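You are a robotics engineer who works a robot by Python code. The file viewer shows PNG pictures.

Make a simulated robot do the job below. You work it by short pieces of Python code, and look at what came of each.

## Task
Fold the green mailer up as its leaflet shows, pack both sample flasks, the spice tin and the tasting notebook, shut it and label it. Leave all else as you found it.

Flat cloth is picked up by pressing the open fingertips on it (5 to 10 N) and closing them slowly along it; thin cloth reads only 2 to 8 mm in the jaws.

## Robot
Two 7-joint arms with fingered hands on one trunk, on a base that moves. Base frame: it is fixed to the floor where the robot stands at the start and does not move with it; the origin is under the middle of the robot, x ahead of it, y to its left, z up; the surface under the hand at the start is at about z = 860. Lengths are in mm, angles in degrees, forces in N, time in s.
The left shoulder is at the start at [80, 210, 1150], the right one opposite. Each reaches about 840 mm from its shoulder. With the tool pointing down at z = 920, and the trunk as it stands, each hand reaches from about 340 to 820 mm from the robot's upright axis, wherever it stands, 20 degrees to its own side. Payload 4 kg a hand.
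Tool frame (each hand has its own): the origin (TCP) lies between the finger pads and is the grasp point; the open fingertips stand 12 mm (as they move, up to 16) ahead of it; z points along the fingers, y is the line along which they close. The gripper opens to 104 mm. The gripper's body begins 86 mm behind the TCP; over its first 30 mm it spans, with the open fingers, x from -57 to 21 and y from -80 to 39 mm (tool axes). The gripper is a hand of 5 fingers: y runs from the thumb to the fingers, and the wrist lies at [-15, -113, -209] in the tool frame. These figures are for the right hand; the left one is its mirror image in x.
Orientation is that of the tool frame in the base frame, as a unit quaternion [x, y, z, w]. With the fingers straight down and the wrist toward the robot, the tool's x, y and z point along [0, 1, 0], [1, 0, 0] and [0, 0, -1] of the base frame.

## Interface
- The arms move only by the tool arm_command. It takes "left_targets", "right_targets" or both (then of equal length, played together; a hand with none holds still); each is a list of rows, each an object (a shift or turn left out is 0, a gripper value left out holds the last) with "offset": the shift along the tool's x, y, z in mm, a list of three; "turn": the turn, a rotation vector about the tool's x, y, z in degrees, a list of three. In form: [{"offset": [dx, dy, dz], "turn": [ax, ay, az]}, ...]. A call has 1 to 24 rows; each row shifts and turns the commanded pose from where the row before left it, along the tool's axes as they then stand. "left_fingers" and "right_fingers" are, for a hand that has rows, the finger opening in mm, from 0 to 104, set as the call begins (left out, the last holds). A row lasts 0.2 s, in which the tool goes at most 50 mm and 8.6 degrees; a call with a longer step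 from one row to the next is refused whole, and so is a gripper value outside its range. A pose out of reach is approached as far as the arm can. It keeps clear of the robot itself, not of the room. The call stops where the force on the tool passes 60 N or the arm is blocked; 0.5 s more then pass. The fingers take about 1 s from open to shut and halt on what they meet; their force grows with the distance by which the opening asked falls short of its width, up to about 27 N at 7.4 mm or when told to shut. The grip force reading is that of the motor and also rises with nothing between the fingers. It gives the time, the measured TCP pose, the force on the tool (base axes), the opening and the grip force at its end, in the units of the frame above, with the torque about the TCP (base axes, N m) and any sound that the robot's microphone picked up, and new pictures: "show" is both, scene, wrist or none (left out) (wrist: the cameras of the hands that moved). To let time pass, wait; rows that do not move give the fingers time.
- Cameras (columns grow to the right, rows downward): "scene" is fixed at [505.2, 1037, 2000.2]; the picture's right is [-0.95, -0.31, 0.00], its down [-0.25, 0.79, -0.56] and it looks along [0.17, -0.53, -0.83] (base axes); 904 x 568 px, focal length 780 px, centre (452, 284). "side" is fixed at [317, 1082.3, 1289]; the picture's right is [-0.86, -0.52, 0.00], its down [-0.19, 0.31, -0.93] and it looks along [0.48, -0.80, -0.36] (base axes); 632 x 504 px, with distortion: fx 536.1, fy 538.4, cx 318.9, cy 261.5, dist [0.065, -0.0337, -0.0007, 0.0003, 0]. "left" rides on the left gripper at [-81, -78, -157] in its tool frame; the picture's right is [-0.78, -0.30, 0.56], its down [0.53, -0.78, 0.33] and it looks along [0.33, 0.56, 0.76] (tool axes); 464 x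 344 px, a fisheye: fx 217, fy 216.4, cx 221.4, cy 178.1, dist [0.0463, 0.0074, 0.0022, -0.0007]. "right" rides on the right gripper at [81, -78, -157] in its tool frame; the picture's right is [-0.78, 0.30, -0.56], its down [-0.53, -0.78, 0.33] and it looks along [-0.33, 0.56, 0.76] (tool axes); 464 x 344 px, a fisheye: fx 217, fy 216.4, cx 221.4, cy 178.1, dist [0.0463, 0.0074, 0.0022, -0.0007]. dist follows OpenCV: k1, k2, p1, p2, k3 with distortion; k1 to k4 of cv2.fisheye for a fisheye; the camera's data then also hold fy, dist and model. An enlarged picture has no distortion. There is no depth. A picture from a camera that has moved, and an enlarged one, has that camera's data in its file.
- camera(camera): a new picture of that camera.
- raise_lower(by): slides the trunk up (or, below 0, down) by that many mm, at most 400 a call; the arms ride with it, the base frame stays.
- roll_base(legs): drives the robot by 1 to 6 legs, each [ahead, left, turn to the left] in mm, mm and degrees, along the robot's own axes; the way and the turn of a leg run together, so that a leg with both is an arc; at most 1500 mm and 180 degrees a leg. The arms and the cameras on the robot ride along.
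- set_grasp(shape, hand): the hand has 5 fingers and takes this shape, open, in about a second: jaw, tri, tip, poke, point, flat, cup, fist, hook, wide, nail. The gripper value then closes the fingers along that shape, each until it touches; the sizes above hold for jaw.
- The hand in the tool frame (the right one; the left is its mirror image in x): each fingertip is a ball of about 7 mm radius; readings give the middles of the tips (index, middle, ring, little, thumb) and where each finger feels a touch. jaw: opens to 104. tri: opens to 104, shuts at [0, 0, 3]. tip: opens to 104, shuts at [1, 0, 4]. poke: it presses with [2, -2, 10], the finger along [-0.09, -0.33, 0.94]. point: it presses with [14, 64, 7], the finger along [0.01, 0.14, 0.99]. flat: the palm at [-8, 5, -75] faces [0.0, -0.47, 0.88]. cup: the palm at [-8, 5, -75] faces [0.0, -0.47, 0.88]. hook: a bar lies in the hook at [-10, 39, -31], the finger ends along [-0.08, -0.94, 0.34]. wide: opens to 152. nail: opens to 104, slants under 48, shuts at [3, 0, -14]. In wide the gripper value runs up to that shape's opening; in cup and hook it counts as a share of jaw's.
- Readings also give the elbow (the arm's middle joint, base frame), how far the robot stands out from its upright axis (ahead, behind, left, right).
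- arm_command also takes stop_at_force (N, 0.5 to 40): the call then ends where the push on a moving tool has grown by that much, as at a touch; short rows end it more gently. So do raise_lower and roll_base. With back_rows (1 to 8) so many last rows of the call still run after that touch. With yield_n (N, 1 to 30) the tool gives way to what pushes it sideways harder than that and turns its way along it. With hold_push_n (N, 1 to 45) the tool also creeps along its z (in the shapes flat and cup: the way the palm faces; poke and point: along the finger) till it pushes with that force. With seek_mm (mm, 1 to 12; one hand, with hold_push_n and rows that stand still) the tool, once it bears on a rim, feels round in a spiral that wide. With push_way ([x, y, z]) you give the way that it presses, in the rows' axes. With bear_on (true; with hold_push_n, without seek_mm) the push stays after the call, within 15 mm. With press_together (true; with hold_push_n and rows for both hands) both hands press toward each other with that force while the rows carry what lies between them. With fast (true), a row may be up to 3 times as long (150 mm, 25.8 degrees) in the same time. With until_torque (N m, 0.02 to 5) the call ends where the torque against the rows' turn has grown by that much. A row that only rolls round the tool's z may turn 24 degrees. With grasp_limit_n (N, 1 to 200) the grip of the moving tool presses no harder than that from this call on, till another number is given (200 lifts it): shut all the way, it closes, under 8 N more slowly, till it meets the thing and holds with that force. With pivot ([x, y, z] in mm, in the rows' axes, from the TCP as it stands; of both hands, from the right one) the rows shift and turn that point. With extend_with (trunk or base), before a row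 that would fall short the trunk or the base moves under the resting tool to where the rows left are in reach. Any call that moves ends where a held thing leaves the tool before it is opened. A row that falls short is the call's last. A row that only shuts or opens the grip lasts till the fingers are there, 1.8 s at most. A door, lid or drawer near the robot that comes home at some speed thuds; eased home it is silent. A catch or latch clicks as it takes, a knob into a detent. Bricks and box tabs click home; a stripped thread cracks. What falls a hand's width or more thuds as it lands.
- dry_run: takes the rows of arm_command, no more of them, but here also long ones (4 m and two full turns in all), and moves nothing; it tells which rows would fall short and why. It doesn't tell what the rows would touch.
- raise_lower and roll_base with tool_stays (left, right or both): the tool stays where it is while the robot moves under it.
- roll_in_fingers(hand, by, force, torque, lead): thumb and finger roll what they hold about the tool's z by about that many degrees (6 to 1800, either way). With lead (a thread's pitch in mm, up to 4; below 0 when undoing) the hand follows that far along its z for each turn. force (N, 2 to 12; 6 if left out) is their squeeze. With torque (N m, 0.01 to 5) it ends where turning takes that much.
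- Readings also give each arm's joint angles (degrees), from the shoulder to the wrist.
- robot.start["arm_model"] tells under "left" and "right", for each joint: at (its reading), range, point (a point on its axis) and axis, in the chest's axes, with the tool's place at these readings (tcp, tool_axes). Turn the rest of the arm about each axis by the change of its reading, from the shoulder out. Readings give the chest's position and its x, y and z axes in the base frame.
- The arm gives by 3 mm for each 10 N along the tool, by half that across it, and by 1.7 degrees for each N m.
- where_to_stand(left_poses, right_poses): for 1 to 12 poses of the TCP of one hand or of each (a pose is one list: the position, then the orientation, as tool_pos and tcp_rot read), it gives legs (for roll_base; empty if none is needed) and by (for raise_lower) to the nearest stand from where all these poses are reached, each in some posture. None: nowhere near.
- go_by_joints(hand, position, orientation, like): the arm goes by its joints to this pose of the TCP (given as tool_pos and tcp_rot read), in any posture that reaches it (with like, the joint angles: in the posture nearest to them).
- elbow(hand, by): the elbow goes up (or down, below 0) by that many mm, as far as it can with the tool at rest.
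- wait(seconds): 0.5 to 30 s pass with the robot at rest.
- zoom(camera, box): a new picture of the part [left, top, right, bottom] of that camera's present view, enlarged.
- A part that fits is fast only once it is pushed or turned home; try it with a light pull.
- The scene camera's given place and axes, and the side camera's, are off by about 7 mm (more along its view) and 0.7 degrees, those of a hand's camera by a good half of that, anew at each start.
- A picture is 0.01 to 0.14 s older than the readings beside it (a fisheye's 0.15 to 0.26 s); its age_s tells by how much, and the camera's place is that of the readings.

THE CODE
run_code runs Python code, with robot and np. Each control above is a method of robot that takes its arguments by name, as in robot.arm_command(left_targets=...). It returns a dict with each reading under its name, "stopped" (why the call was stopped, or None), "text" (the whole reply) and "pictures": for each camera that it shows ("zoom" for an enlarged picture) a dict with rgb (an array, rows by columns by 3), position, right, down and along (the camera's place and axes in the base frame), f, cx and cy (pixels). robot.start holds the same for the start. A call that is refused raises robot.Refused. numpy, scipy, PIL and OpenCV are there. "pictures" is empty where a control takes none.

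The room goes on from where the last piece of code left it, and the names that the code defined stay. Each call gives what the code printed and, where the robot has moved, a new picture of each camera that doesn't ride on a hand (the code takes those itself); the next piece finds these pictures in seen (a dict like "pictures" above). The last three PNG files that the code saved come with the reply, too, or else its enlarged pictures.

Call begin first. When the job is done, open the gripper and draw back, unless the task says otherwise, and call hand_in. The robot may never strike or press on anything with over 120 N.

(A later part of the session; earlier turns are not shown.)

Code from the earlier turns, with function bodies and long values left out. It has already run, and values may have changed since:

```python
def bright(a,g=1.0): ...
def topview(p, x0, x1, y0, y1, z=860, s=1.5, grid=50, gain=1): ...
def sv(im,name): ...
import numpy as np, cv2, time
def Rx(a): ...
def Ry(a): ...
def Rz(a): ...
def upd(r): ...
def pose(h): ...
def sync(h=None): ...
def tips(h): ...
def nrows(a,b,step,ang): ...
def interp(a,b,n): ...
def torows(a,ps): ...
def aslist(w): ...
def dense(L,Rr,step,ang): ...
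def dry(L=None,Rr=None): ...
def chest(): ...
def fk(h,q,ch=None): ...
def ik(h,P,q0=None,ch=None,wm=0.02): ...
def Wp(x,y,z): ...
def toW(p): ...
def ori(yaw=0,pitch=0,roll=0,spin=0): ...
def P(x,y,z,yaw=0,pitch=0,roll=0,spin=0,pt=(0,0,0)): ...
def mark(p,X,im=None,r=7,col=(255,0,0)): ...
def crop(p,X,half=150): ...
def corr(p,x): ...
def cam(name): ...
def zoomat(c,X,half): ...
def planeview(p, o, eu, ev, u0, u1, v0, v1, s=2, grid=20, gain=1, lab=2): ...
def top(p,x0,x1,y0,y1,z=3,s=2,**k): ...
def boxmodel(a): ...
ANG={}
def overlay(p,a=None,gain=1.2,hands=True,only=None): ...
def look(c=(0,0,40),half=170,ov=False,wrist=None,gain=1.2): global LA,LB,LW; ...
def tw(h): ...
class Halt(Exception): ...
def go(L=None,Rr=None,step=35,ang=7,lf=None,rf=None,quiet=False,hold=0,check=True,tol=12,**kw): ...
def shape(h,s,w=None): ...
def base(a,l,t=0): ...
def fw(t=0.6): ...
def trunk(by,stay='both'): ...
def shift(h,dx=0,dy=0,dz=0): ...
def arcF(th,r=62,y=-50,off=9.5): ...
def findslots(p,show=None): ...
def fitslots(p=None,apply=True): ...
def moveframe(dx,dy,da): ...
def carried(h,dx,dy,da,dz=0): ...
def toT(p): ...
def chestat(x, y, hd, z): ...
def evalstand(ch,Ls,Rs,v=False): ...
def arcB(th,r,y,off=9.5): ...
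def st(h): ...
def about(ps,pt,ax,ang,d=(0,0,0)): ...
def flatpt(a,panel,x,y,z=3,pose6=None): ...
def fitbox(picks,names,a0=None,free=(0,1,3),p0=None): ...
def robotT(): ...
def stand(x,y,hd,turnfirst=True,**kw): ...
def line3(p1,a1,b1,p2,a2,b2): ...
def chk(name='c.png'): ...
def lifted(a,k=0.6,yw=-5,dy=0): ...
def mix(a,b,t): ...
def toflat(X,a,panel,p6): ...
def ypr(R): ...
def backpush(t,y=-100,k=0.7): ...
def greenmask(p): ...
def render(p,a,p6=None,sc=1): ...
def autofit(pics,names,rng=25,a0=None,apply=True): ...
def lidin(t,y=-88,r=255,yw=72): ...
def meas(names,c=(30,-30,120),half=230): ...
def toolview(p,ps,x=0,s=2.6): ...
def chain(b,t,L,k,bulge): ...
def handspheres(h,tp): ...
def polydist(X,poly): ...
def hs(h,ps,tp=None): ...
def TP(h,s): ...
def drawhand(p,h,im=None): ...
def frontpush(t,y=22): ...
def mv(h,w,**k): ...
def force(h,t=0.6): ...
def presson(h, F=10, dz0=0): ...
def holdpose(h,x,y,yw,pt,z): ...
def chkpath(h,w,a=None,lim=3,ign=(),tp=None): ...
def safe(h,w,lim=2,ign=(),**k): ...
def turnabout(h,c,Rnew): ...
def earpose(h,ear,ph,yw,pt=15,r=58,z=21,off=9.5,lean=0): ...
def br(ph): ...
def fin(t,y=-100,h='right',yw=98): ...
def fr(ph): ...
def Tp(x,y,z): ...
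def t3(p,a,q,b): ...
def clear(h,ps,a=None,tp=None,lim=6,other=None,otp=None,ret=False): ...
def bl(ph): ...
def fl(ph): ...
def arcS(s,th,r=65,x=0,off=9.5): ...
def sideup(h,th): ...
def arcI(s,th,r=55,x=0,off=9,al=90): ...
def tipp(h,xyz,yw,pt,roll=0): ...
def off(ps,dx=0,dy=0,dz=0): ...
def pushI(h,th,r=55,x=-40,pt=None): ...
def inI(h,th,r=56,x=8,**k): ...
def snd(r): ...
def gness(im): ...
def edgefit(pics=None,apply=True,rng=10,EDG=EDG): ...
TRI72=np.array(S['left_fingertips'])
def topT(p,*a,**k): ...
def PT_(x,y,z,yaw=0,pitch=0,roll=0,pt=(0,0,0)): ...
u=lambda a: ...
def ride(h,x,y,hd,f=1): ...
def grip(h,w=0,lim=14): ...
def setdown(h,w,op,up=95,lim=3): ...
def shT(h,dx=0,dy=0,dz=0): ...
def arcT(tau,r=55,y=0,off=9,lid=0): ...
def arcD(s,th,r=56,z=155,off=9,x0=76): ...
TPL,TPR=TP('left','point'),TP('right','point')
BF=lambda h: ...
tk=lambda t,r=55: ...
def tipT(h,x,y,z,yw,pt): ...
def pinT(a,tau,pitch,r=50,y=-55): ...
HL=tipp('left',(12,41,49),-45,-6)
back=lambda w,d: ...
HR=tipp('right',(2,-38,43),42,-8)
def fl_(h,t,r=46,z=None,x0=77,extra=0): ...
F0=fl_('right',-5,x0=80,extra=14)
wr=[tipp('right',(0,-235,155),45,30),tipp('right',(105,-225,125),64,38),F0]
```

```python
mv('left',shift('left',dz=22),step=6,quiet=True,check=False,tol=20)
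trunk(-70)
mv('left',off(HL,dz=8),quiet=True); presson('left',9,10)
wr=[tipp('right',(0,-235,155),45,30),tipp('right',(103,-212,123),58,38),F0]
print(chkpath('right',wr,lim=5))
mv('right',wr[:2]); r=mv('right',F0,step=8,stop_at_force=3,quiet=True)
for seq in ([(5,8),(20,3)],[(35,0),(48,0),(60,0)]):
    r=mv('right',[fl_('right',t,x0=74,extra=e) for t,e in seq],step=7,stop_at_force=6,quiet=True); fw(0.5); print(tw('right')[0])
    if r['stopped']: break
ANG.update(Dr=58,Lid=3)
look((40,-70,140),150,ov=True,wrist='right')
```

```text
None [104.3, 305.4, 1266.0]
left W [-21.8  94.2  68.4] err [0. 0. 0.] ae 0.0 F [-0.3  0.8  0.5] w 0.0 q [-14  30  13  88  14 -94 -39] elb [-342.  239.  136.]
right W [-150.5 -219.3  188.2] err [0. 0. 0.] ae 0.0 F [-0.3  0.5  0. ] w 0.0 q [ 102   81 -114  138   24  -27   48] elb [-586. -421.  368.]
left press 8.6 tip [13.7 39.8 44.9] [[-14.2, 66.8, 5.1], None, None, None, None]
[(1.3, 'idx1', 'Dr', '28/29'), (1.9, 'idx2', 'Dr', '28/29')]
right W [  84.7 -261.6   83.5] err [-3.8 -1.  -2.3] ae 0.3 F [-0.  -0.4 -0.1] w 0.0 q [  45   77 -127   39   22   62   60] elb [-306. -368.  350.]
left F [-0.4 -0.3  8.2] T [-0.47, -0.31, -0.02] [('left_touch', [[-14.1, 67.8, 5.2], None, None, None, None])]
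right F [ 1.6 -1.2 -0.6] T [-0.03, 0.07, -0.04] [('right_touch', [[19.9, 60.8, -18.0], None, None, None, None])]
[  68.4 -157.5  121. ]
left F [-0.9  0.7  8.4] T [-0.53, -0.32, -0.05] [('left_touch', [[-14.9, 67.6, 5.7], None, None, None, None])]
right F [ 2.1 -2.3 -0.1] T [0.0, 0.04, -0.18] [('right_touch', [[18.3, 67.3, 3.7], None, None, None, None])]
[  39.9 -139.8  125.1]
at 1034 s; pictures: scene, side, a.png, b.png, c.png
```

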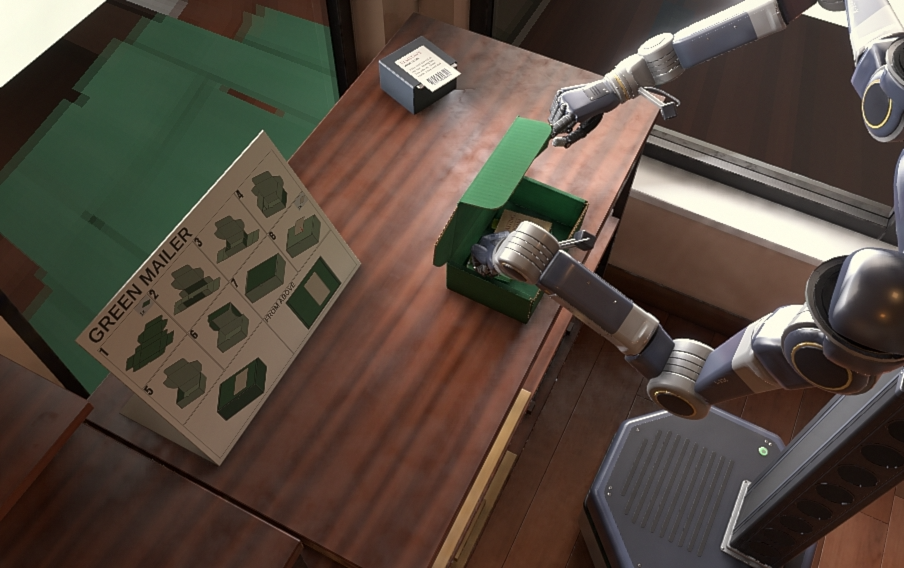

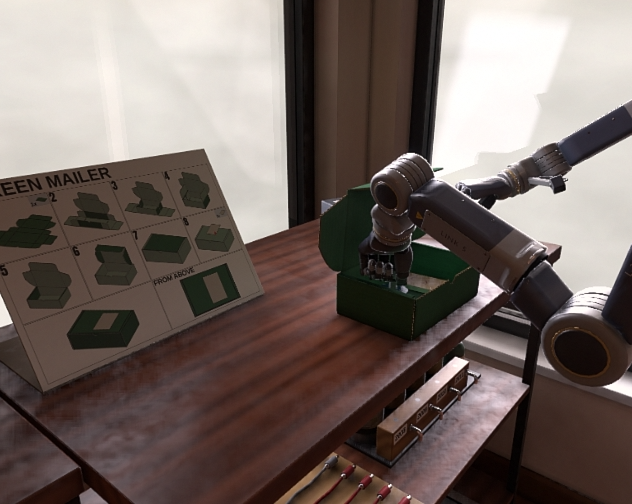

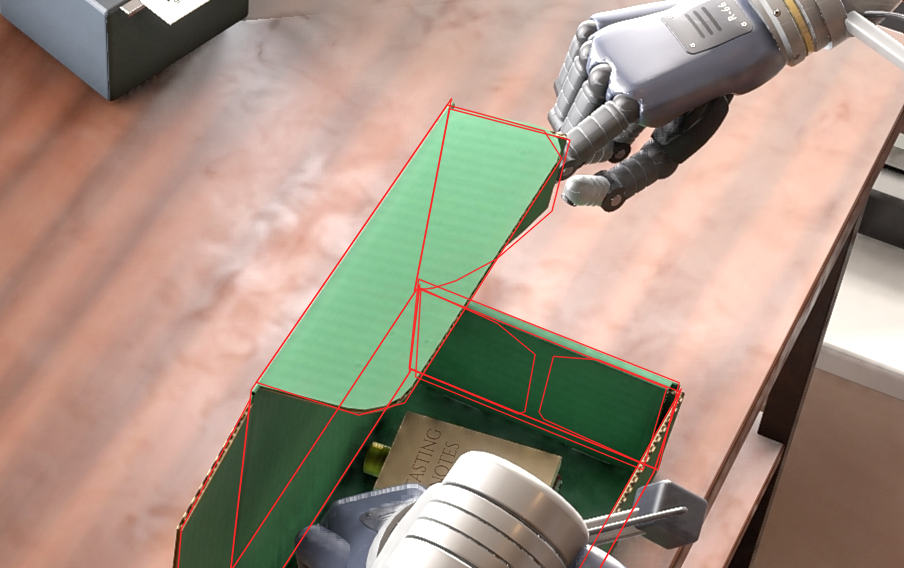

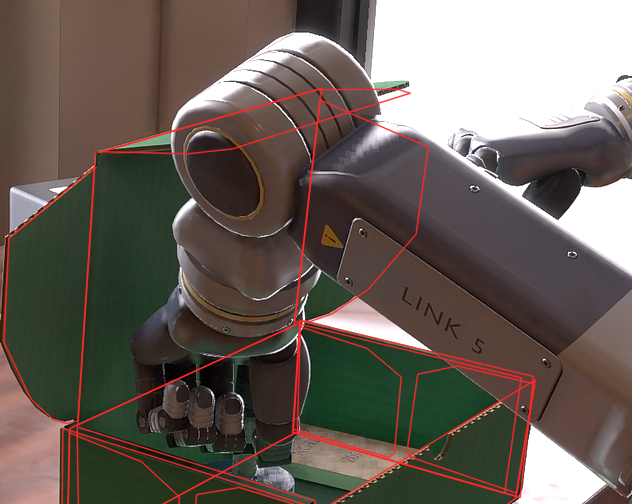

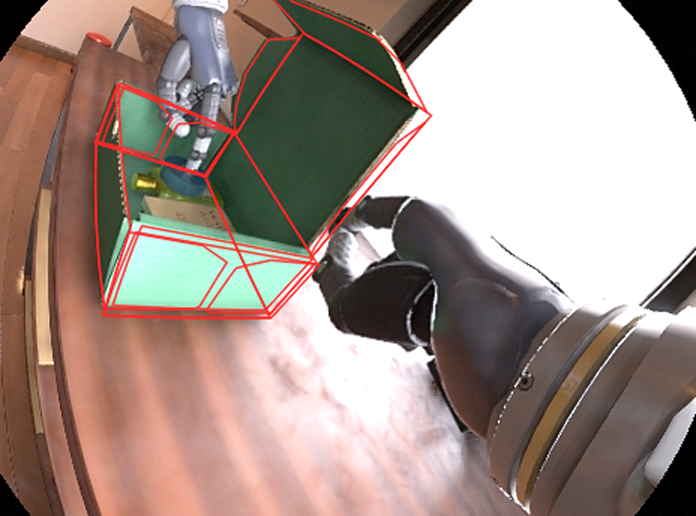

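```python
for seq in ([72,85,98],[110,121]):
    r=mv('right',[fl_('right',t,x0=75) for t in seq],step=7,stop_at_force=6,quiet=True); fw(0.8); print(tw('right')[0])
    if r['stopped']: break
mv('right',[fl_('right',t,x0=75) for t in (108,95,82,70)]+[off(fl_('right',70),dx=-15,dy=-25)],step=8,quiet=True); fw(0.5)
ANG.update(Dr=88,Lid=-2)
look((40,-70,140),130,ov=True,wrist='right')
```

```text
left F [ 0.1 -0.3  8.1] T [-0.42, -0.29, -0.03] [('left_touch', [[-13.7, 68.0, 4.7], None, None, None, None])]
right F [ 0.4 -1.2  0.1] T [0.0, -0.02, -0.02] [('right_touch', [[19.4, 68.1, 4.1], None, None, None, None])]
[  27.8 -110.4  135.9]
left F [-0.5  0.4  8.4] T [-0.44, -0.28, 0.01] [('left_touch', [[-14.0, 67.2, 5.6], None, None, None, None])]
right F [-1.2 -0.9  0.4] T [0.06, -0.03, -0.02] [('right_touch', [[18.9, 68.0, 5.2], None, None, None, None])]
[ 30.5 -93.6 134. ]
left F [0.1 0.9 8.2] T [-0.42, -0.27, -0.02] [('left_touch', [[-14.8, 67.6, 5.3], None, None, None, None])]
right F [ 0.  -0.6  0.7] T [0.02, 0.01, -0.01] []
at 1042 s; pictures: scene, side, a.png, b.png, c.png
```

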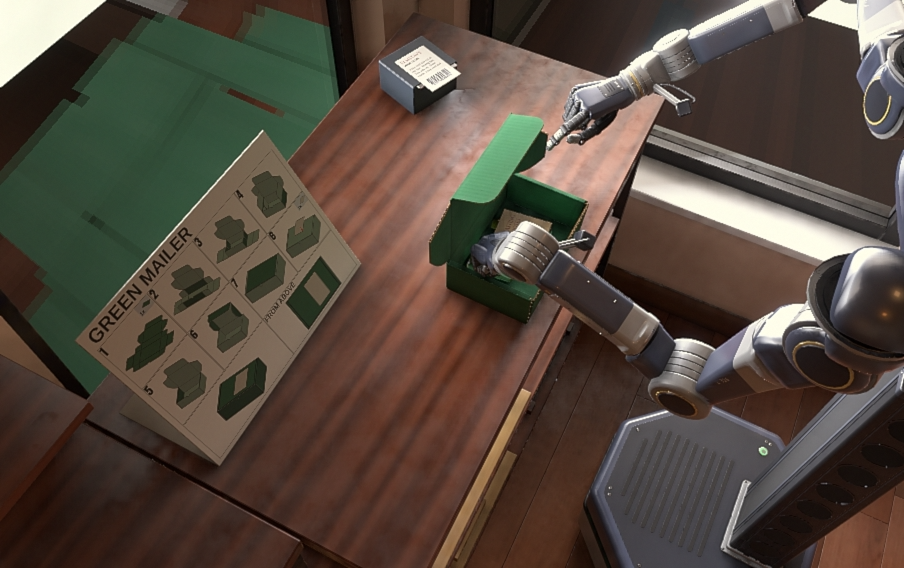

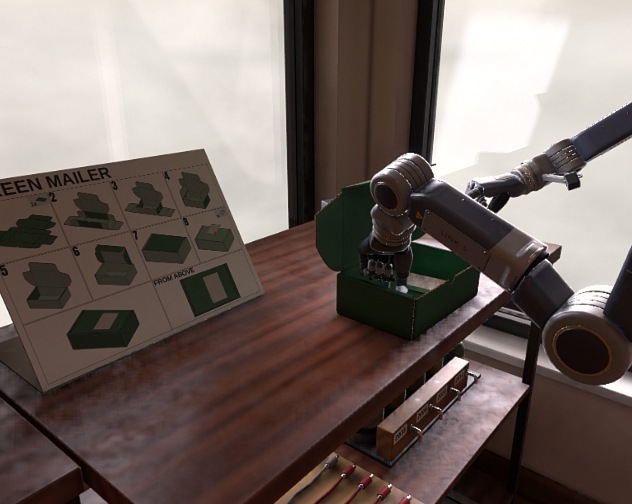

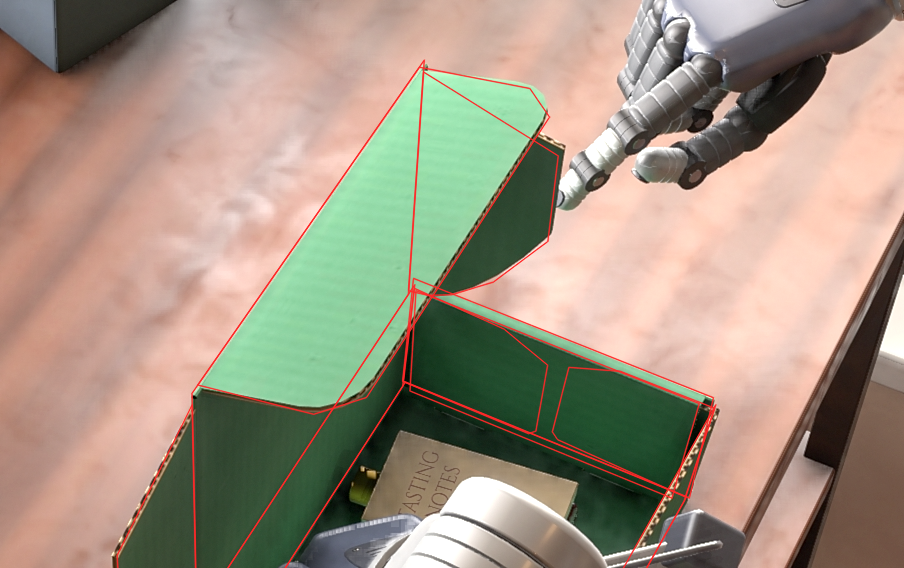

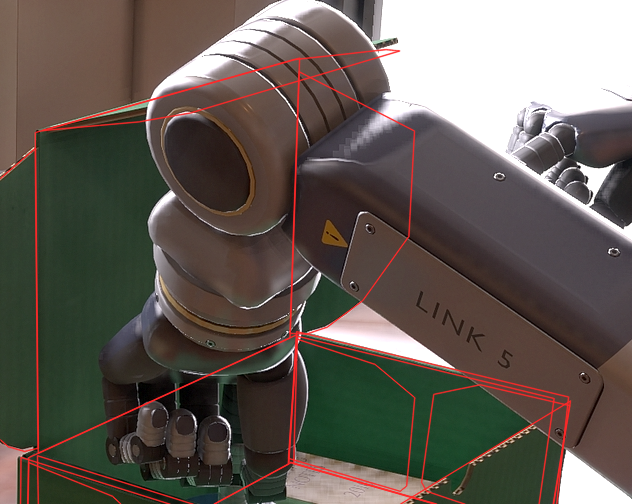

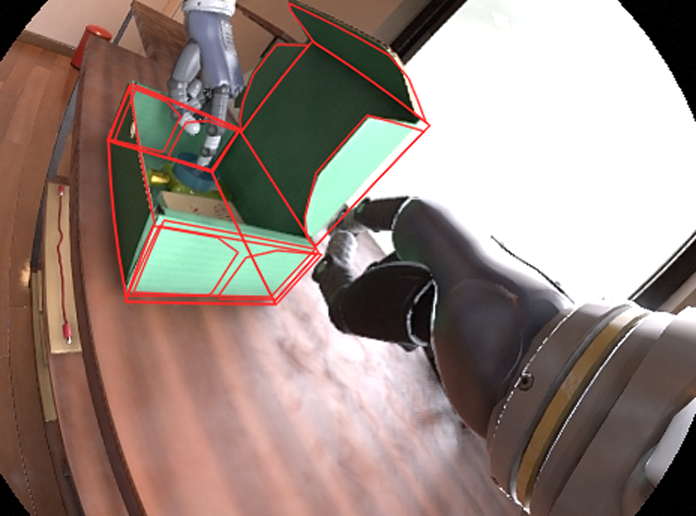

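```python
a,_=fitbox([(LA,566,147,'Dr',272,-174),(LA,553,233,'Dr',218,-174),(LA,426,66,'Lid',302,-108),(LA,196,392,'Lid',302,108),(LB,37,131,'Lid',302,108),(LB,396,39,'T',371,-84)],['Lid','Dr','T'],free=())
mv('right',[fl_('right',t,x0=75) for t in (72,85,100,115,127)],step=7,stop_at_force=6,quiet=True); fw(1.0); print(tw('right')[0])
mv('right',[fl_('right',t,x0=75) for t in (112,98,85,72)]+[off(fl_('right',70),dx=-15,dy=-25)],step=8,quiet=True); fw(0.5)
look((40,-70,140),130,ov=True)
```

```text
{'Lid': -1.5, 'Dr': 81.8, 'T': 72.9} pose [0. 0. 0. 0. 0. 0.] res [-0.5  0.1  0.1 -0.2  0.7 -2.3 -0.2  1.   0.5  0.7 -0.3  0.1]
left F [-0.7  0.4  7.4] T [-0.45, -0.3, 0.0] [('left_touch', [[-13.9, 67.7, 5.1], None, None, None, None])]
right F [-0.8 -2.1 -0.1] T [0.03, 0.01, -0.01] [('right_touch', [[18.3, 68.3, 4.5], None, None, None, None])]
[ 31.6 -85.8 136.1]
left F [0.4 0.7 7.9] T [-0.46, -0.31, -0.01] [('left_touch', [[-13.4, 66.9, 4.8], None, None, None, None])]
right F [ 0.3 -0.6  0.1] T [0.02, 0.0, 0.0] []
at 1050 s; pictures: scene, side, a.png, b.png
```

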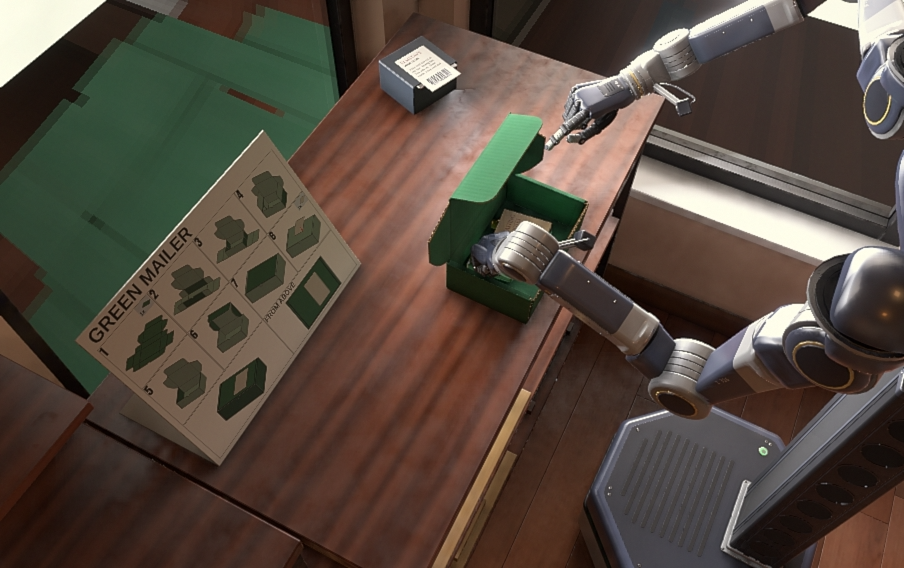

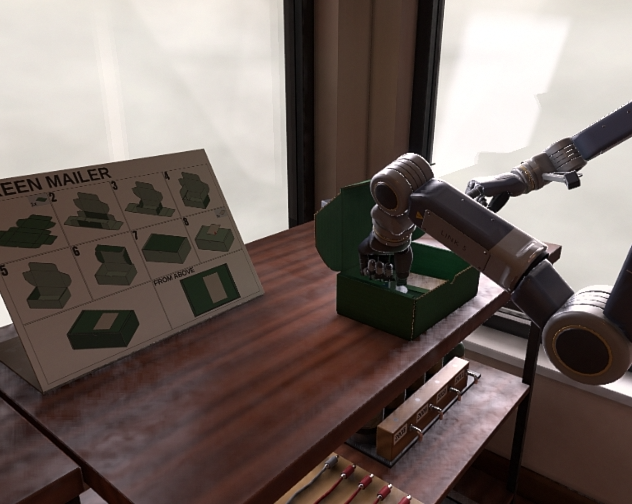

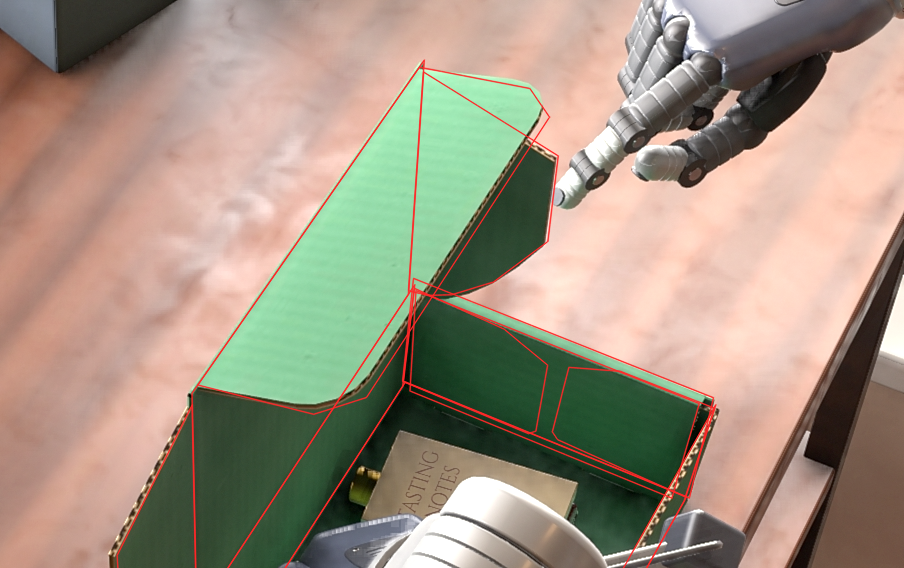

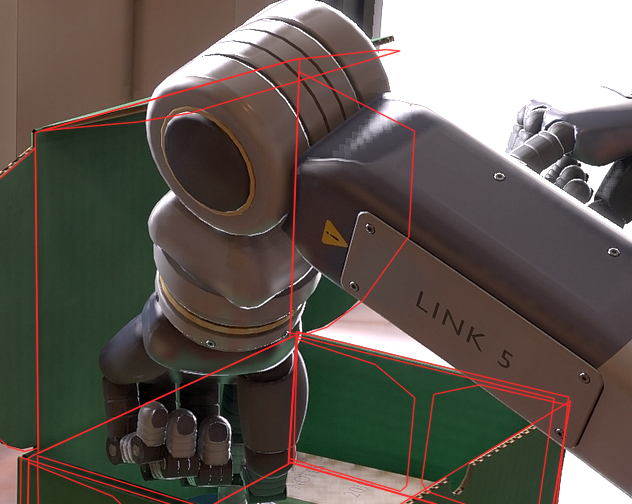

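```python
ANG.update(Dr=89,Lid=-2.5,T=73)
for xyz,yw,pt in[((-15,-35,41),20,-8),((-20,-30,41),30,-8),((-10,-30,41),15,-8),((12,41,46),25,-6),((12,41,46),40,-6)]:
    H=tipp('right',xyz,yw,pt); print(xyz,yw,[clear('right',H,dict(ANG,Lid=l,Dl=d),TPR,18,fl_('left',d),TPL) for l,d in((8,40),(-2,128))],evalstand(chest(),[],[H]))
```

```text
(-15, -35, 41) 20 ['th2-F:6 lit1-Dr:10 th3-F:11 palm-Dr:11 th1-F:14 mid2-F:14 mid3-F:14', 'th2-F:6 th3-F:11 th1-F:14 mid2-F:14 mid3-F:14 lit1-Ir:15 lit2-Ir:15'] (np.float64(0.0007913183568099599), np.float64(27.26035271126048))
(-20, -30, 41) 30 ['th2-F:5 palm-Dr:7 th3-F:9 lit1-Dr:10 th1-F:14 mid2-F:16 mid3-F:16', 'th2-F:5 th3-F:9 th1-F:14 mid2-F:16 mid3-F:16 ring2-Ir:16 ring3-Ir:16'] (np.float64(0.00017018027347796862), np.float64(25.811098381445916))
(-10, -30, 41) 15 ['th2-F:9 th1-F:14 lit1-Dr:14 palm-Dr:14 th3-F:15 mid2-F:15 mid3-F:15', 'th2-F:9 th1-F:14 th3-F:15 mid2-F:15 mid3-F:15'] (np.float64(0.0005762809078414131), np.float64(27.660577800663418))
(12, 41, 46) 25 ['', ''] (np.float64(9.78959993160922e-05), np.float64(32.57985520773407))
(12, 41, 46) 40 ['wrist-T:17', ''] (np.float64(0.0010274408079966968), np.float64(30.914919035532662))
at 1050 s; pictures: none, as the robot has not moved
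```

```python
mv('left',shift('left',dz=20),step=6,quiet=True,check=False,tol=20)
safe('left',[off(HL,dx=-15,dz=60),tipp('left',(-50,150,140),-40,10),tipp('left',(0,235,155),-45,30)],lim=4,quiet=True)
HR=tipp('right',(12,41,48),27,-6)
safe('right',[tipp('right',(-50,-140,140),35,15),tipp('right',(-45,-20,125),27,0),off(HR,dx=-10,dz=50),off(HR,dz=9)],lim=4)
presson('right',9,10)
F0=fl_('left',0,x0=80,extra=14)
wl=[tipp('left',(100,212,123),-58,38),F0]
print(chkpath('left',wl,lim=5))
mv('left',wl[0]); r=mv('left',F0,step=8,stop_at_force=3,quiet=True)
for seq in ([(8,8),(20,3)],[(35,0),(48,0),(60,0)]):
    r=mv('left',[fl_('left',t,x0=74,extra=e) for t,e in seq],step=7,stop_at_force=6,quiet=True); fw(0.5); print(tw('left')[0])
    if r['stopped']: break
ANG.update(Dl=60,Lid=3)
look((40,70,140),160,ov=True)
```

```text
right W [-37.3   0.7  63.9] err [-1.  -0.6 -0.3] ae 0.3 F [ 0.1  0.5 -0.2] w 0.0 q [  16   90 -115   88   60  -46   62] elb [-213. -255.  409.]
right press 8.8 tip [12.1 43.1 45.6] [[14.1, 68.0, 4.9], None, None, None, None]
[]
left W [ 86.5 261.   84. ] err [ 1.1  0.4 -1.8] ae 0.3 F [-1.3  0.9  0.2] w 96.0 q [ 20  50  30  37  52 -93 -98] elb [-251.  333.  200.]
left F [1.1 0.4 0.1] T [-0.01, 0.07, 0.02] [('left_touch', [[-19.9, 54.2, -31.1], None, None, None, None])]
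right F [-0.5 -0.4 10. ] T [0.38, -0.52, 0.02] [('right_touch', [[13.7, 66.3, 4.5], None, None, None, None])]
[ 71.7 155.9 121.7]
left F [ 3.4  1.9 -1.5] T [-0.04, 0.08, 0.2] [('left_touch', [[-19.2, 68.2, 5.3], None, None, None, None])]
right F [-1.  -1.1 10.2] T [0.39, -0.5, -0.01] [('right_touch', [[13.7, 67.8, 5.1], None, None, None, None])]
[ 40.3 138.9 124.6]
at 1071 s; pictures: scene, side, a.png, b.png
```

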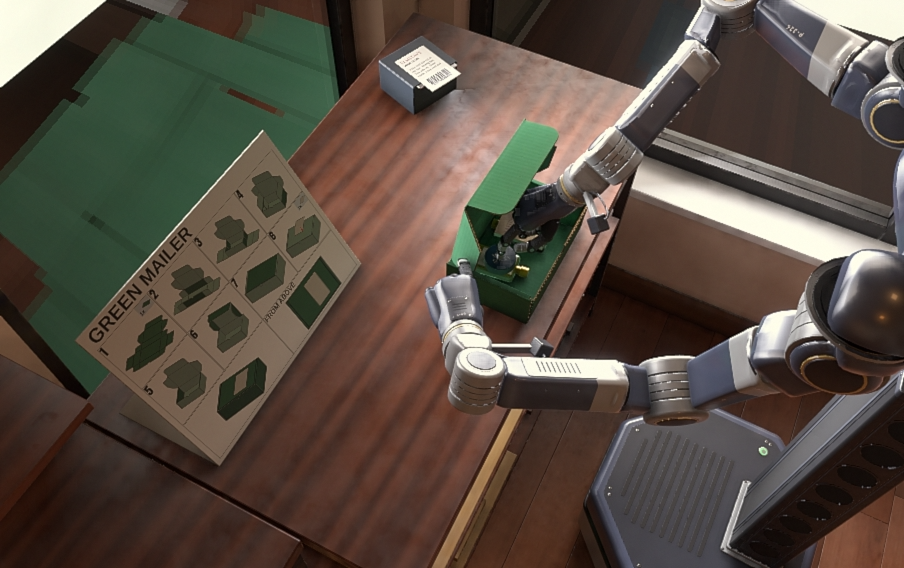

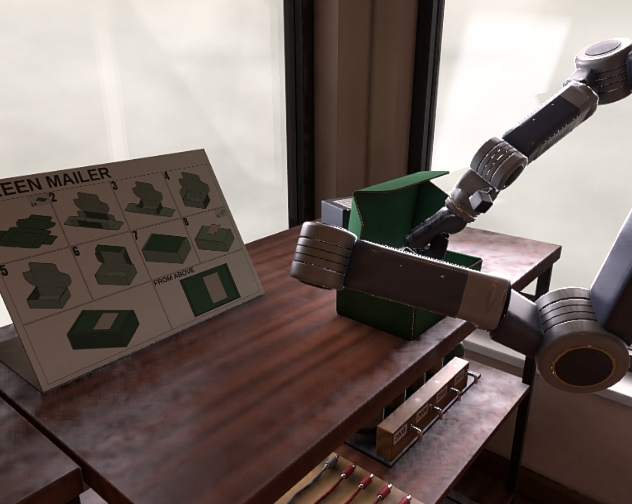

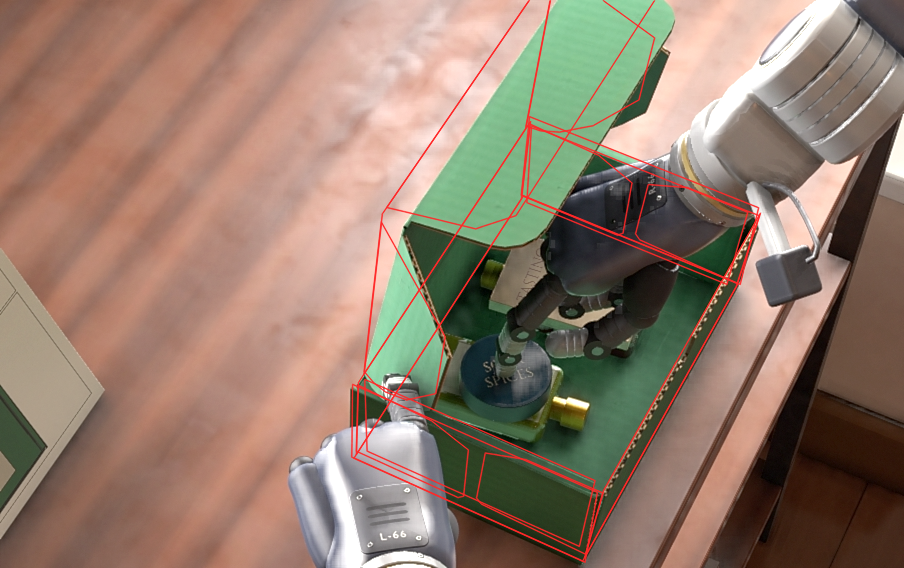

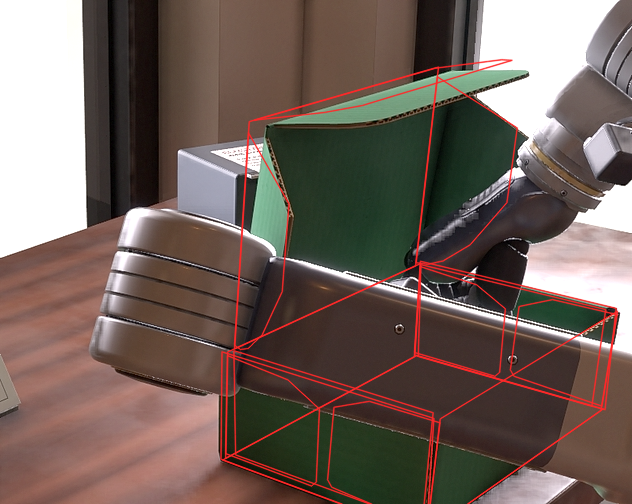

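```python
for seq in ([72,85,98],[112,126]):
    r=mv('left',[fl_('left',t,x0=74.5) for t in seq],step=7,stop_at_force=6,quiet=True); fw(0.9); print(tw('left')[0])
    if r['stopped']: break
mv('left',[fl_('left',t,x0=74) for t in (112,98,85,72)]+[off(fl_('left',70),dx=-15,dy=30),off(fl_('left',70),dx=-90,dy=90,dz=10)],step=10,quiet=True); fw(0.5)
ANG.update(Dl=88,Lid=2)
look((40,40,140),160,ov=True)
```

```text
left F [-0.2  1.8  1. ] T [-0.05, -0.01, 0.09] [('left_touch', [[-18.9, 67.9, 5.4], None, None, None, None])]
right F [-1.9 -1.5  8.9] T [0.36, -0.48, 0.01] [('right_touch', [[14.0, 65.9, 5.4], None, None, None, None])]
[ 28.4 109.5 135.3]
left F [-0.5  2.8 -0.5] T [-0.1, -0.01, 0.04] [('left_touch', [[-10.9, 68.6, 5.2], None, None, None, None])]
right F [-1.2 -0.2  9.6] T [0.37, -0.48, -0.03] [('right_touch', [[13.7, 68.0, 5.0], None, None, None, None])]
[ 32.9  88.2 136.2]
left F [ 0.  -0.2 -1.2] T [-0.01, 0.01, 0.02] []
right F [-0.5  0.4  8.5] T [0.38, -0.53, -0.01] [('right_touch', [[13.9, 68.5, 5.2], None, None, None, None])]
at 1082 s; pictures: scene, side, a.png, b.png
```

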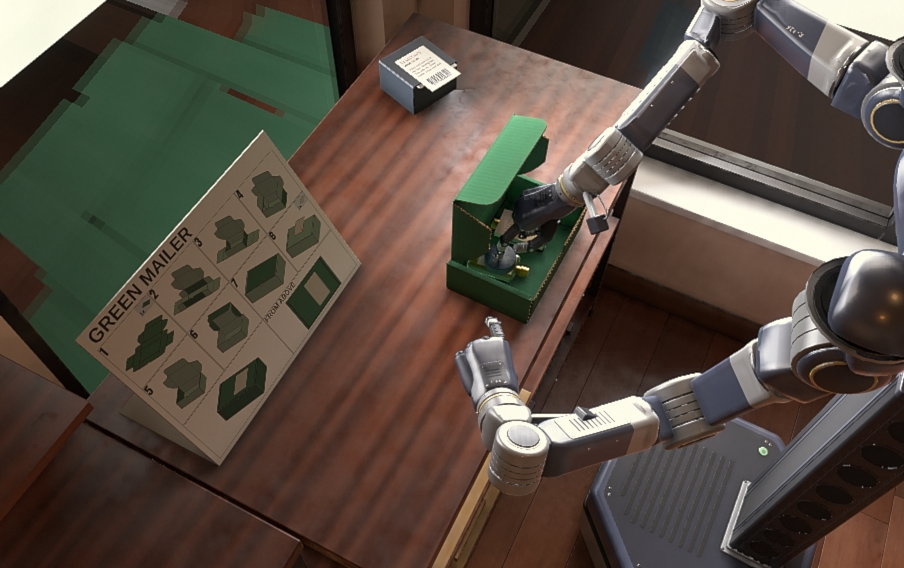

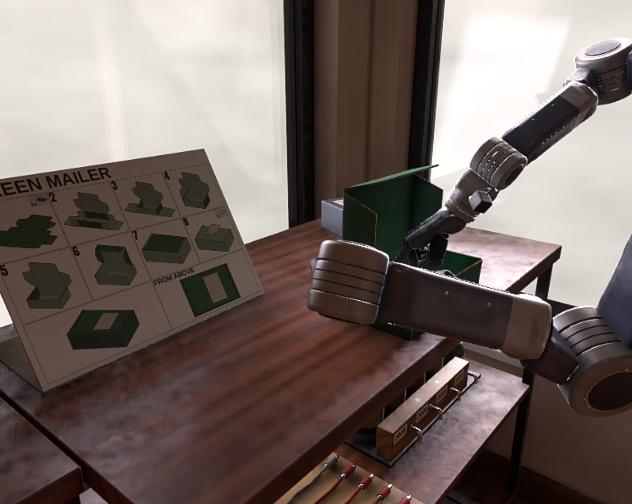

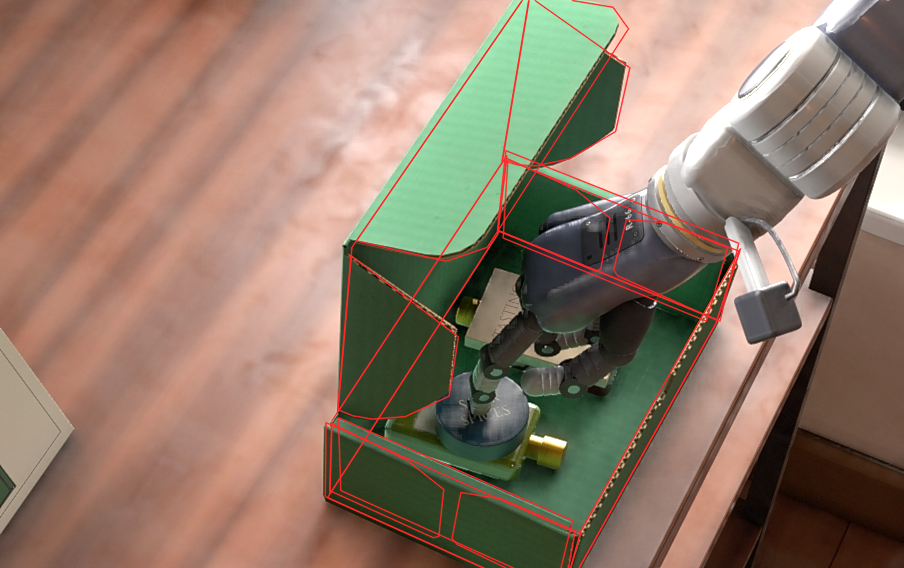

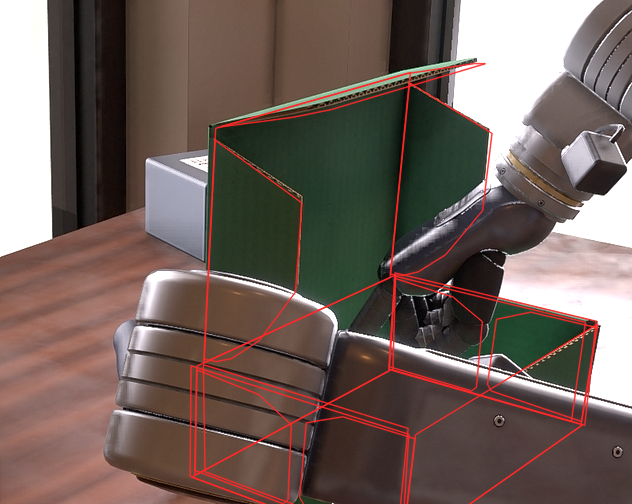

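```python
mv('right',shift('right',dz=20),step=6,quiet=True,check=False,tol=20)
safe('right',[off(HR,dx=-15,dz=55),tipp('right',(-55,-20,125),27,0),tipp('right',(-110,-150,150),27,12),tipp('right',(-110,-230,170),25,15)],lim=4)
mv('left',tipp('left',(-120,300,230),-30,15))
edgefit()
look((30,0,130),175,ov=False)
sv(bright(cam('right')['rgb'],1.0),'c.png')
```

```text
right W [-159.4 -267.7  150.7] err [-1.  -0.3 -4.2] ae 0.3 F [0.1 0.4 0.5] w 0.0 q [ 77   6 -39 129  48 -97 -40] elb [-501. -153.  105.]
left W [-163.7  343.8  213.9] err [ 1.2  2.4 -1. ] ae 0.1 F [ 0.5 -0.1 -0.6] w 0.0 q [  60   29   -6  116   64 -116  -40] elb [-398.  393.  134.]
edgefit [ 0.6 -0.1 -0.2] n 71 med res 0.60
box in table frame [-14.6  53.5   0. ] -3.2
at 1089 s; pictures: scene, side, a.png, b.png, c.png
```

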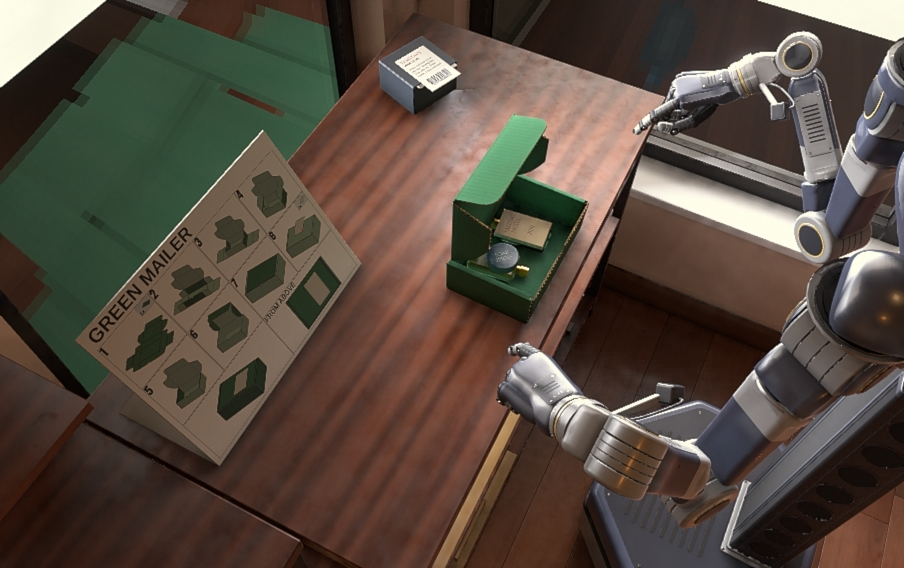

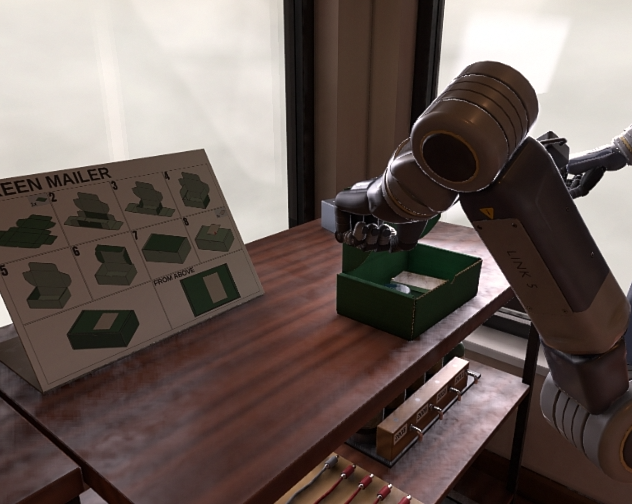

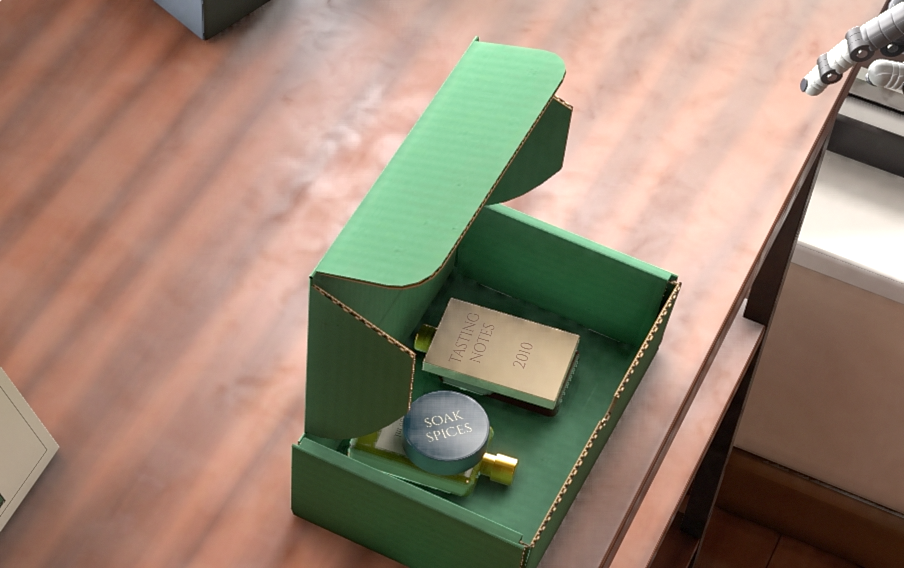

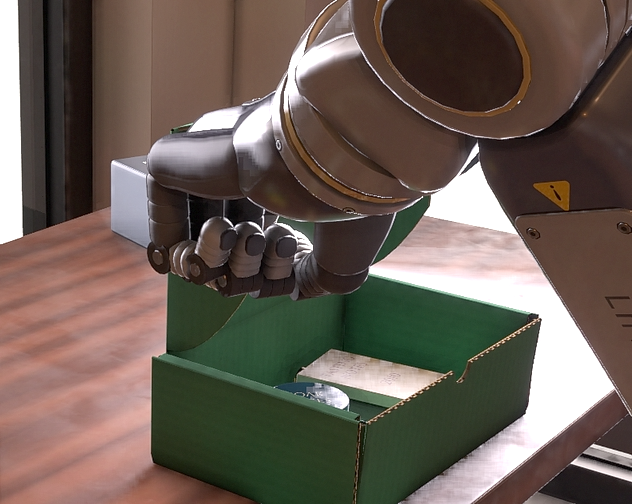

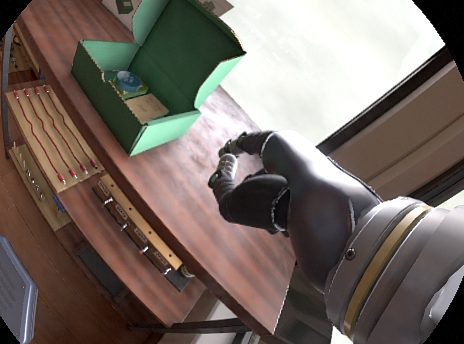

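```python
a,_=fitbox([(LA,413,354,'Dl',272,174),(LA,409,413,'Dl',218,174),(LA,572,107,'Dr',272,-174),(LA,563,168,'Dr',218,-174),(LA,311,276,'Lid',302,108),(LA,477,39,'Lid',302,-108)],['Lid','Dr','Dl'],free=())
ANG.update({k:a[k] for k in('Lid','Dl','Dr')})
def arcL(a,d=132,y=0,off=9):
    t=np.radians(a); return (76.5-d*np.sin(t)+off*np.cos(t),y,77+d*np.cos(t)+off*np.sin(t))
def lp(a,yw=None,pt=None,y=-70,d=135,ex=0):
    return tipp('right',arcL(a,d,y,9+ex),float(np.interp(a,[0,45],[60,50])) if yw is None else yw,float(np.interp(a,[0,45],[-5,5])) if pt is None else pt)
for yw,pt,y in((60,-5,-70),(70,0,-70),(50,-10,-60),(70,10,-80),(75,15,-85)):
    print(yw,pt,y,[clear('right',lp(a_,yw,pt,y),dict(ANG,Lid=a_),TPR,6) for a_ in(0,25,48)],evalstand(chest(),[],[lp(a_,yw,pt,y) for a_ in(0,25,48)]))
TRI50=TRI72.copy(); TRI50[:2,1]=32; TRI50[4,1]=-33
def cl(phi,dirn,y=-30,yaw=0):   # left tri: finger contact 25 mm behind crease
    return P(*arcL(90-phi,125,y,9),yaw,dirn-phi,pt=(0,32,4))
for phi,dn,tau in((45,42,73),(36,55,86),(30,69,103),(24,69,103)):
    print(phi,dn,clear('left',cl(phi,dn),dict(ANG,Lid=89.5-phi,T=tau),TRI50,8))
ST=lambda yw,pt,x=88,y=-98,z=52:tipp('right',(x,y,z),yw,pt)
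for yw,pt in((70,20),(80,20),(70,30),(85,25)):
    print(yw,pt,clear('right',ST(yw,pt),dict(ANG,Lid=55),TPR,8))
for x,y,hd,z in[(-556,76,-3,1266),(-556,0,-3,1266),(-580,0,-3,1266),(-580,-20,5,1266),(-600,-40,10,1266),(-580,-20,5,1330)]:
    c=chestat(x,y,hd,z); print(x,y,hd,z,evalstand(c,[cl(45,42),cl(30,69),cl(24,69)],[]),evalstand(c,[],[ST(78,22),lp(0,70,10,-80),lp(48,70,10,-80)]))
```

```text
{'Lid': 0.8, 'Dr': 88.1, 'Dl': 89.5} pose [0. 0. 0. 0. 0. 0.] res [ 0.1  0.4 -1.5 -1.2  0.5  0.1 -1.2 -0.5  0.6 -0.3  1.8 -2.8]
60 -5 -70 ['idx3-Lid:2 th3-T:3 idx2-Lid:5 idx2-T:5 idx3-T:5 th2-T:5', 'idx3-Lid:2', 'idx3-Lid:2'] (np.float64(0.005909825994946438), np.float64(11.00911646295313))
70 0 -70 ['th3-T:2 idx3-Lid:2 idx2-Lid:4 idx2-T:4 idx3-T:4 th3-Lid:4', 'idx3-Lid:2', 'idx3-Lid:2'] (np.float64(0.012351197118676792), np.float64(14.853331985771902))
50 -10 -60 ['idx3-Lid:2 th3-T:5 idx3-T:6', 'idx3-Lid:2', 'idx3-Lid:2'] (np.float64(0.00963817260712843), np.float64(7.310715196601592))
70 10 -80 ['th3-Lid:-0 th3-T:0 idx3-Lid:2 idx2-Lid:3 idx2-T:3 idx3-T:3 th3-Dr:6', 'idx3-Lid:2 th3-Lid:4 th3-T:6', 'idx3-Lid:2'] (np.float64(0.005876213124757035), np.float64(18.141436978177524))
75 15 -85 ['idx2-Lid:2 idx2-T:2 idx3-Lid:2 idx3-T:2 th3-Lid:3', 'idx3-Lid:2 th3-Lid:6', 'idx3-Lid:2'] (np.float64(0.005043663513979463), np.float64(18.37492634836019))
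45 42 idx3-Lid:1 mid3-Lid:1 th3-T:4
36 55 idx3-Lid:1 mid3-Lid:1 th3-T:1
30 69 idx3-Lid:1 mid3-Lid:1 th3-T:2
24 69 idx3-Lid:1 mid3-Lid:1 th3-T:2 th3-F:5
70 20 idx2-B:1 idx2-Lid:1 idx3-B:3 idx2-Dr:3 idx2-Ir:4 idx2-Or:4 idx2-Br:5
80 20 idx2-B:3 idx2-Lid:3 idx3-B:3 idx2-Dr:5 idx2-Or:5 idx2-Ir:6 idx2-Br:6
70 30 idx2-Or:-1 idx2-B:-1 idx2-Lid:0 idx2-Br:0 idx1-Or:1 idx2-Ir:1 idx3-B:2
85 25 idx2-B:3 idx2-Lid:3 idx3-B:3 idx2-Or:4 idx2-Br:5 idx2-Dr:5 idx1-Or:6
-556 76 -3 1266 (np.float64(0.003944769549680171), np.float64(16.853982872127276)) (np.float64(0.0026709763638896452), np.float64(14.730316367252325))
-556 0 -3 1266 (np.float64(0.0007063425325808912), np.float64(11.091728327327544)) (np.float64(0.003327367328727552), np.float64(22.838799833930807))
-580 0 -3 1266 (np.float64(0.004602528506541792), np.float64(14.539032059089834)) (np.float64(0.004089805037593682), np.float64(6.870237419586649))
-580 -20 5 1266 (np.float64(0.002953514073197557), np.float64(21.75973842676781)) (np.float64(0.004206934711390927), np.float64(26.850287391297798))
-600 -40 10 1266 (np.float64(0.0016640536991439838), np.float64(24.109028276372612)) (np.float64(0.004212225279725901), np.float64(27.1142909858317))
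-580 -20 5 1330 (np.float64(0.0028243561558627312), np.float64(27.523095983054517)) (np.float64(0.0031925260344044318), np.float64(6.282579870571237))
at 1089 s; pictures: none, as the robot has not moved
```

```python
for h in('left','right'):
    for f in(0.5,1): w=ride(h,-580,-15,5,f); print(h,toT(w[0]),clear(h,w,lim=40))
stand(-580,-15,5); trunk(25)
shape('left','tri',50); print(toW(pose('left')[0]))
lp=lambda a,ex=0:tipp('right',arcL(a,138,-80,9+ex),float(np.interp(a,[0,45],[60,55])),float(np.interp(a,[0,45],[-3,5])))
wr=[tipp('right',(-30,-210,250),40,5),tipp('right',(75,-150,270),58,-3),off(lp(0,6),dz=40),lp(0,6)]
print(chkpath('right',wr,lim=5)); print(dry(None,wr+[lp(a_) for a_ in(15,30,50)]))
```

```text
left [-197.1  387.3  213.9] 
left [-235.5  367.2  213.9] 
right [-181.1 -223.6  151.2] 
right [-175.9 -240.9  151.2] 
None [-585.   -16.     4.5]
left W [-238.9  296.9  212.9] err [0. 0. 0.] ae 0.0 F [ 0.6  0.3 -0.5] w 0.0 q [  60   29   -5  116   64 -116  -40] elb [-469.  317.  135.]
right W [-146.  -305.2  151. ] err [0. 0. 0.] ae 0.0 F [ 0.7 -0.1  0.1] w 0.0 q [ 77   6 -39 129  48 -97 -40] elb [-491. -237.  103.]
None [64.6, 220.7, 1286.8]
left W [-239.2  297.6  214.3] err [0. 0. 0.] ae 0.0 F [-0.3  0.6  0.1] w 0.0 q [  62   24   -7  115   62 -113  -44] elb [-480.  302.  145.]
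right W [-146.3 -304.5  150.2] err [0. 0. 0.] ae 0.0 F [-1.4  0.9 -0.5] w 0.0 q [ 77   0 -38 127  46 -95 -47] elb [-504. -208.  126.]
left tri [[-8.4, 32.0, 4.3], [8.8, 32.2, 3.3], [25.5, -7.2, -55.0], [35.7, -7.8, -61.6], [-0.2, -33.2, 3.4]] 49.7
[-238.7  297.3  213.6]
[]
every row is in reach
right fingertips at the last pose, as now bent (base frame): [[599.0, 141.0, 1034.0], [562.0, 73.0, 1084.0], [571.0, 60.0, 1090.0], [579.0, 51.0, 1094.0], [572.0, 121.0, 1058.0]]
at 1097 s; pictures: scene, side
```

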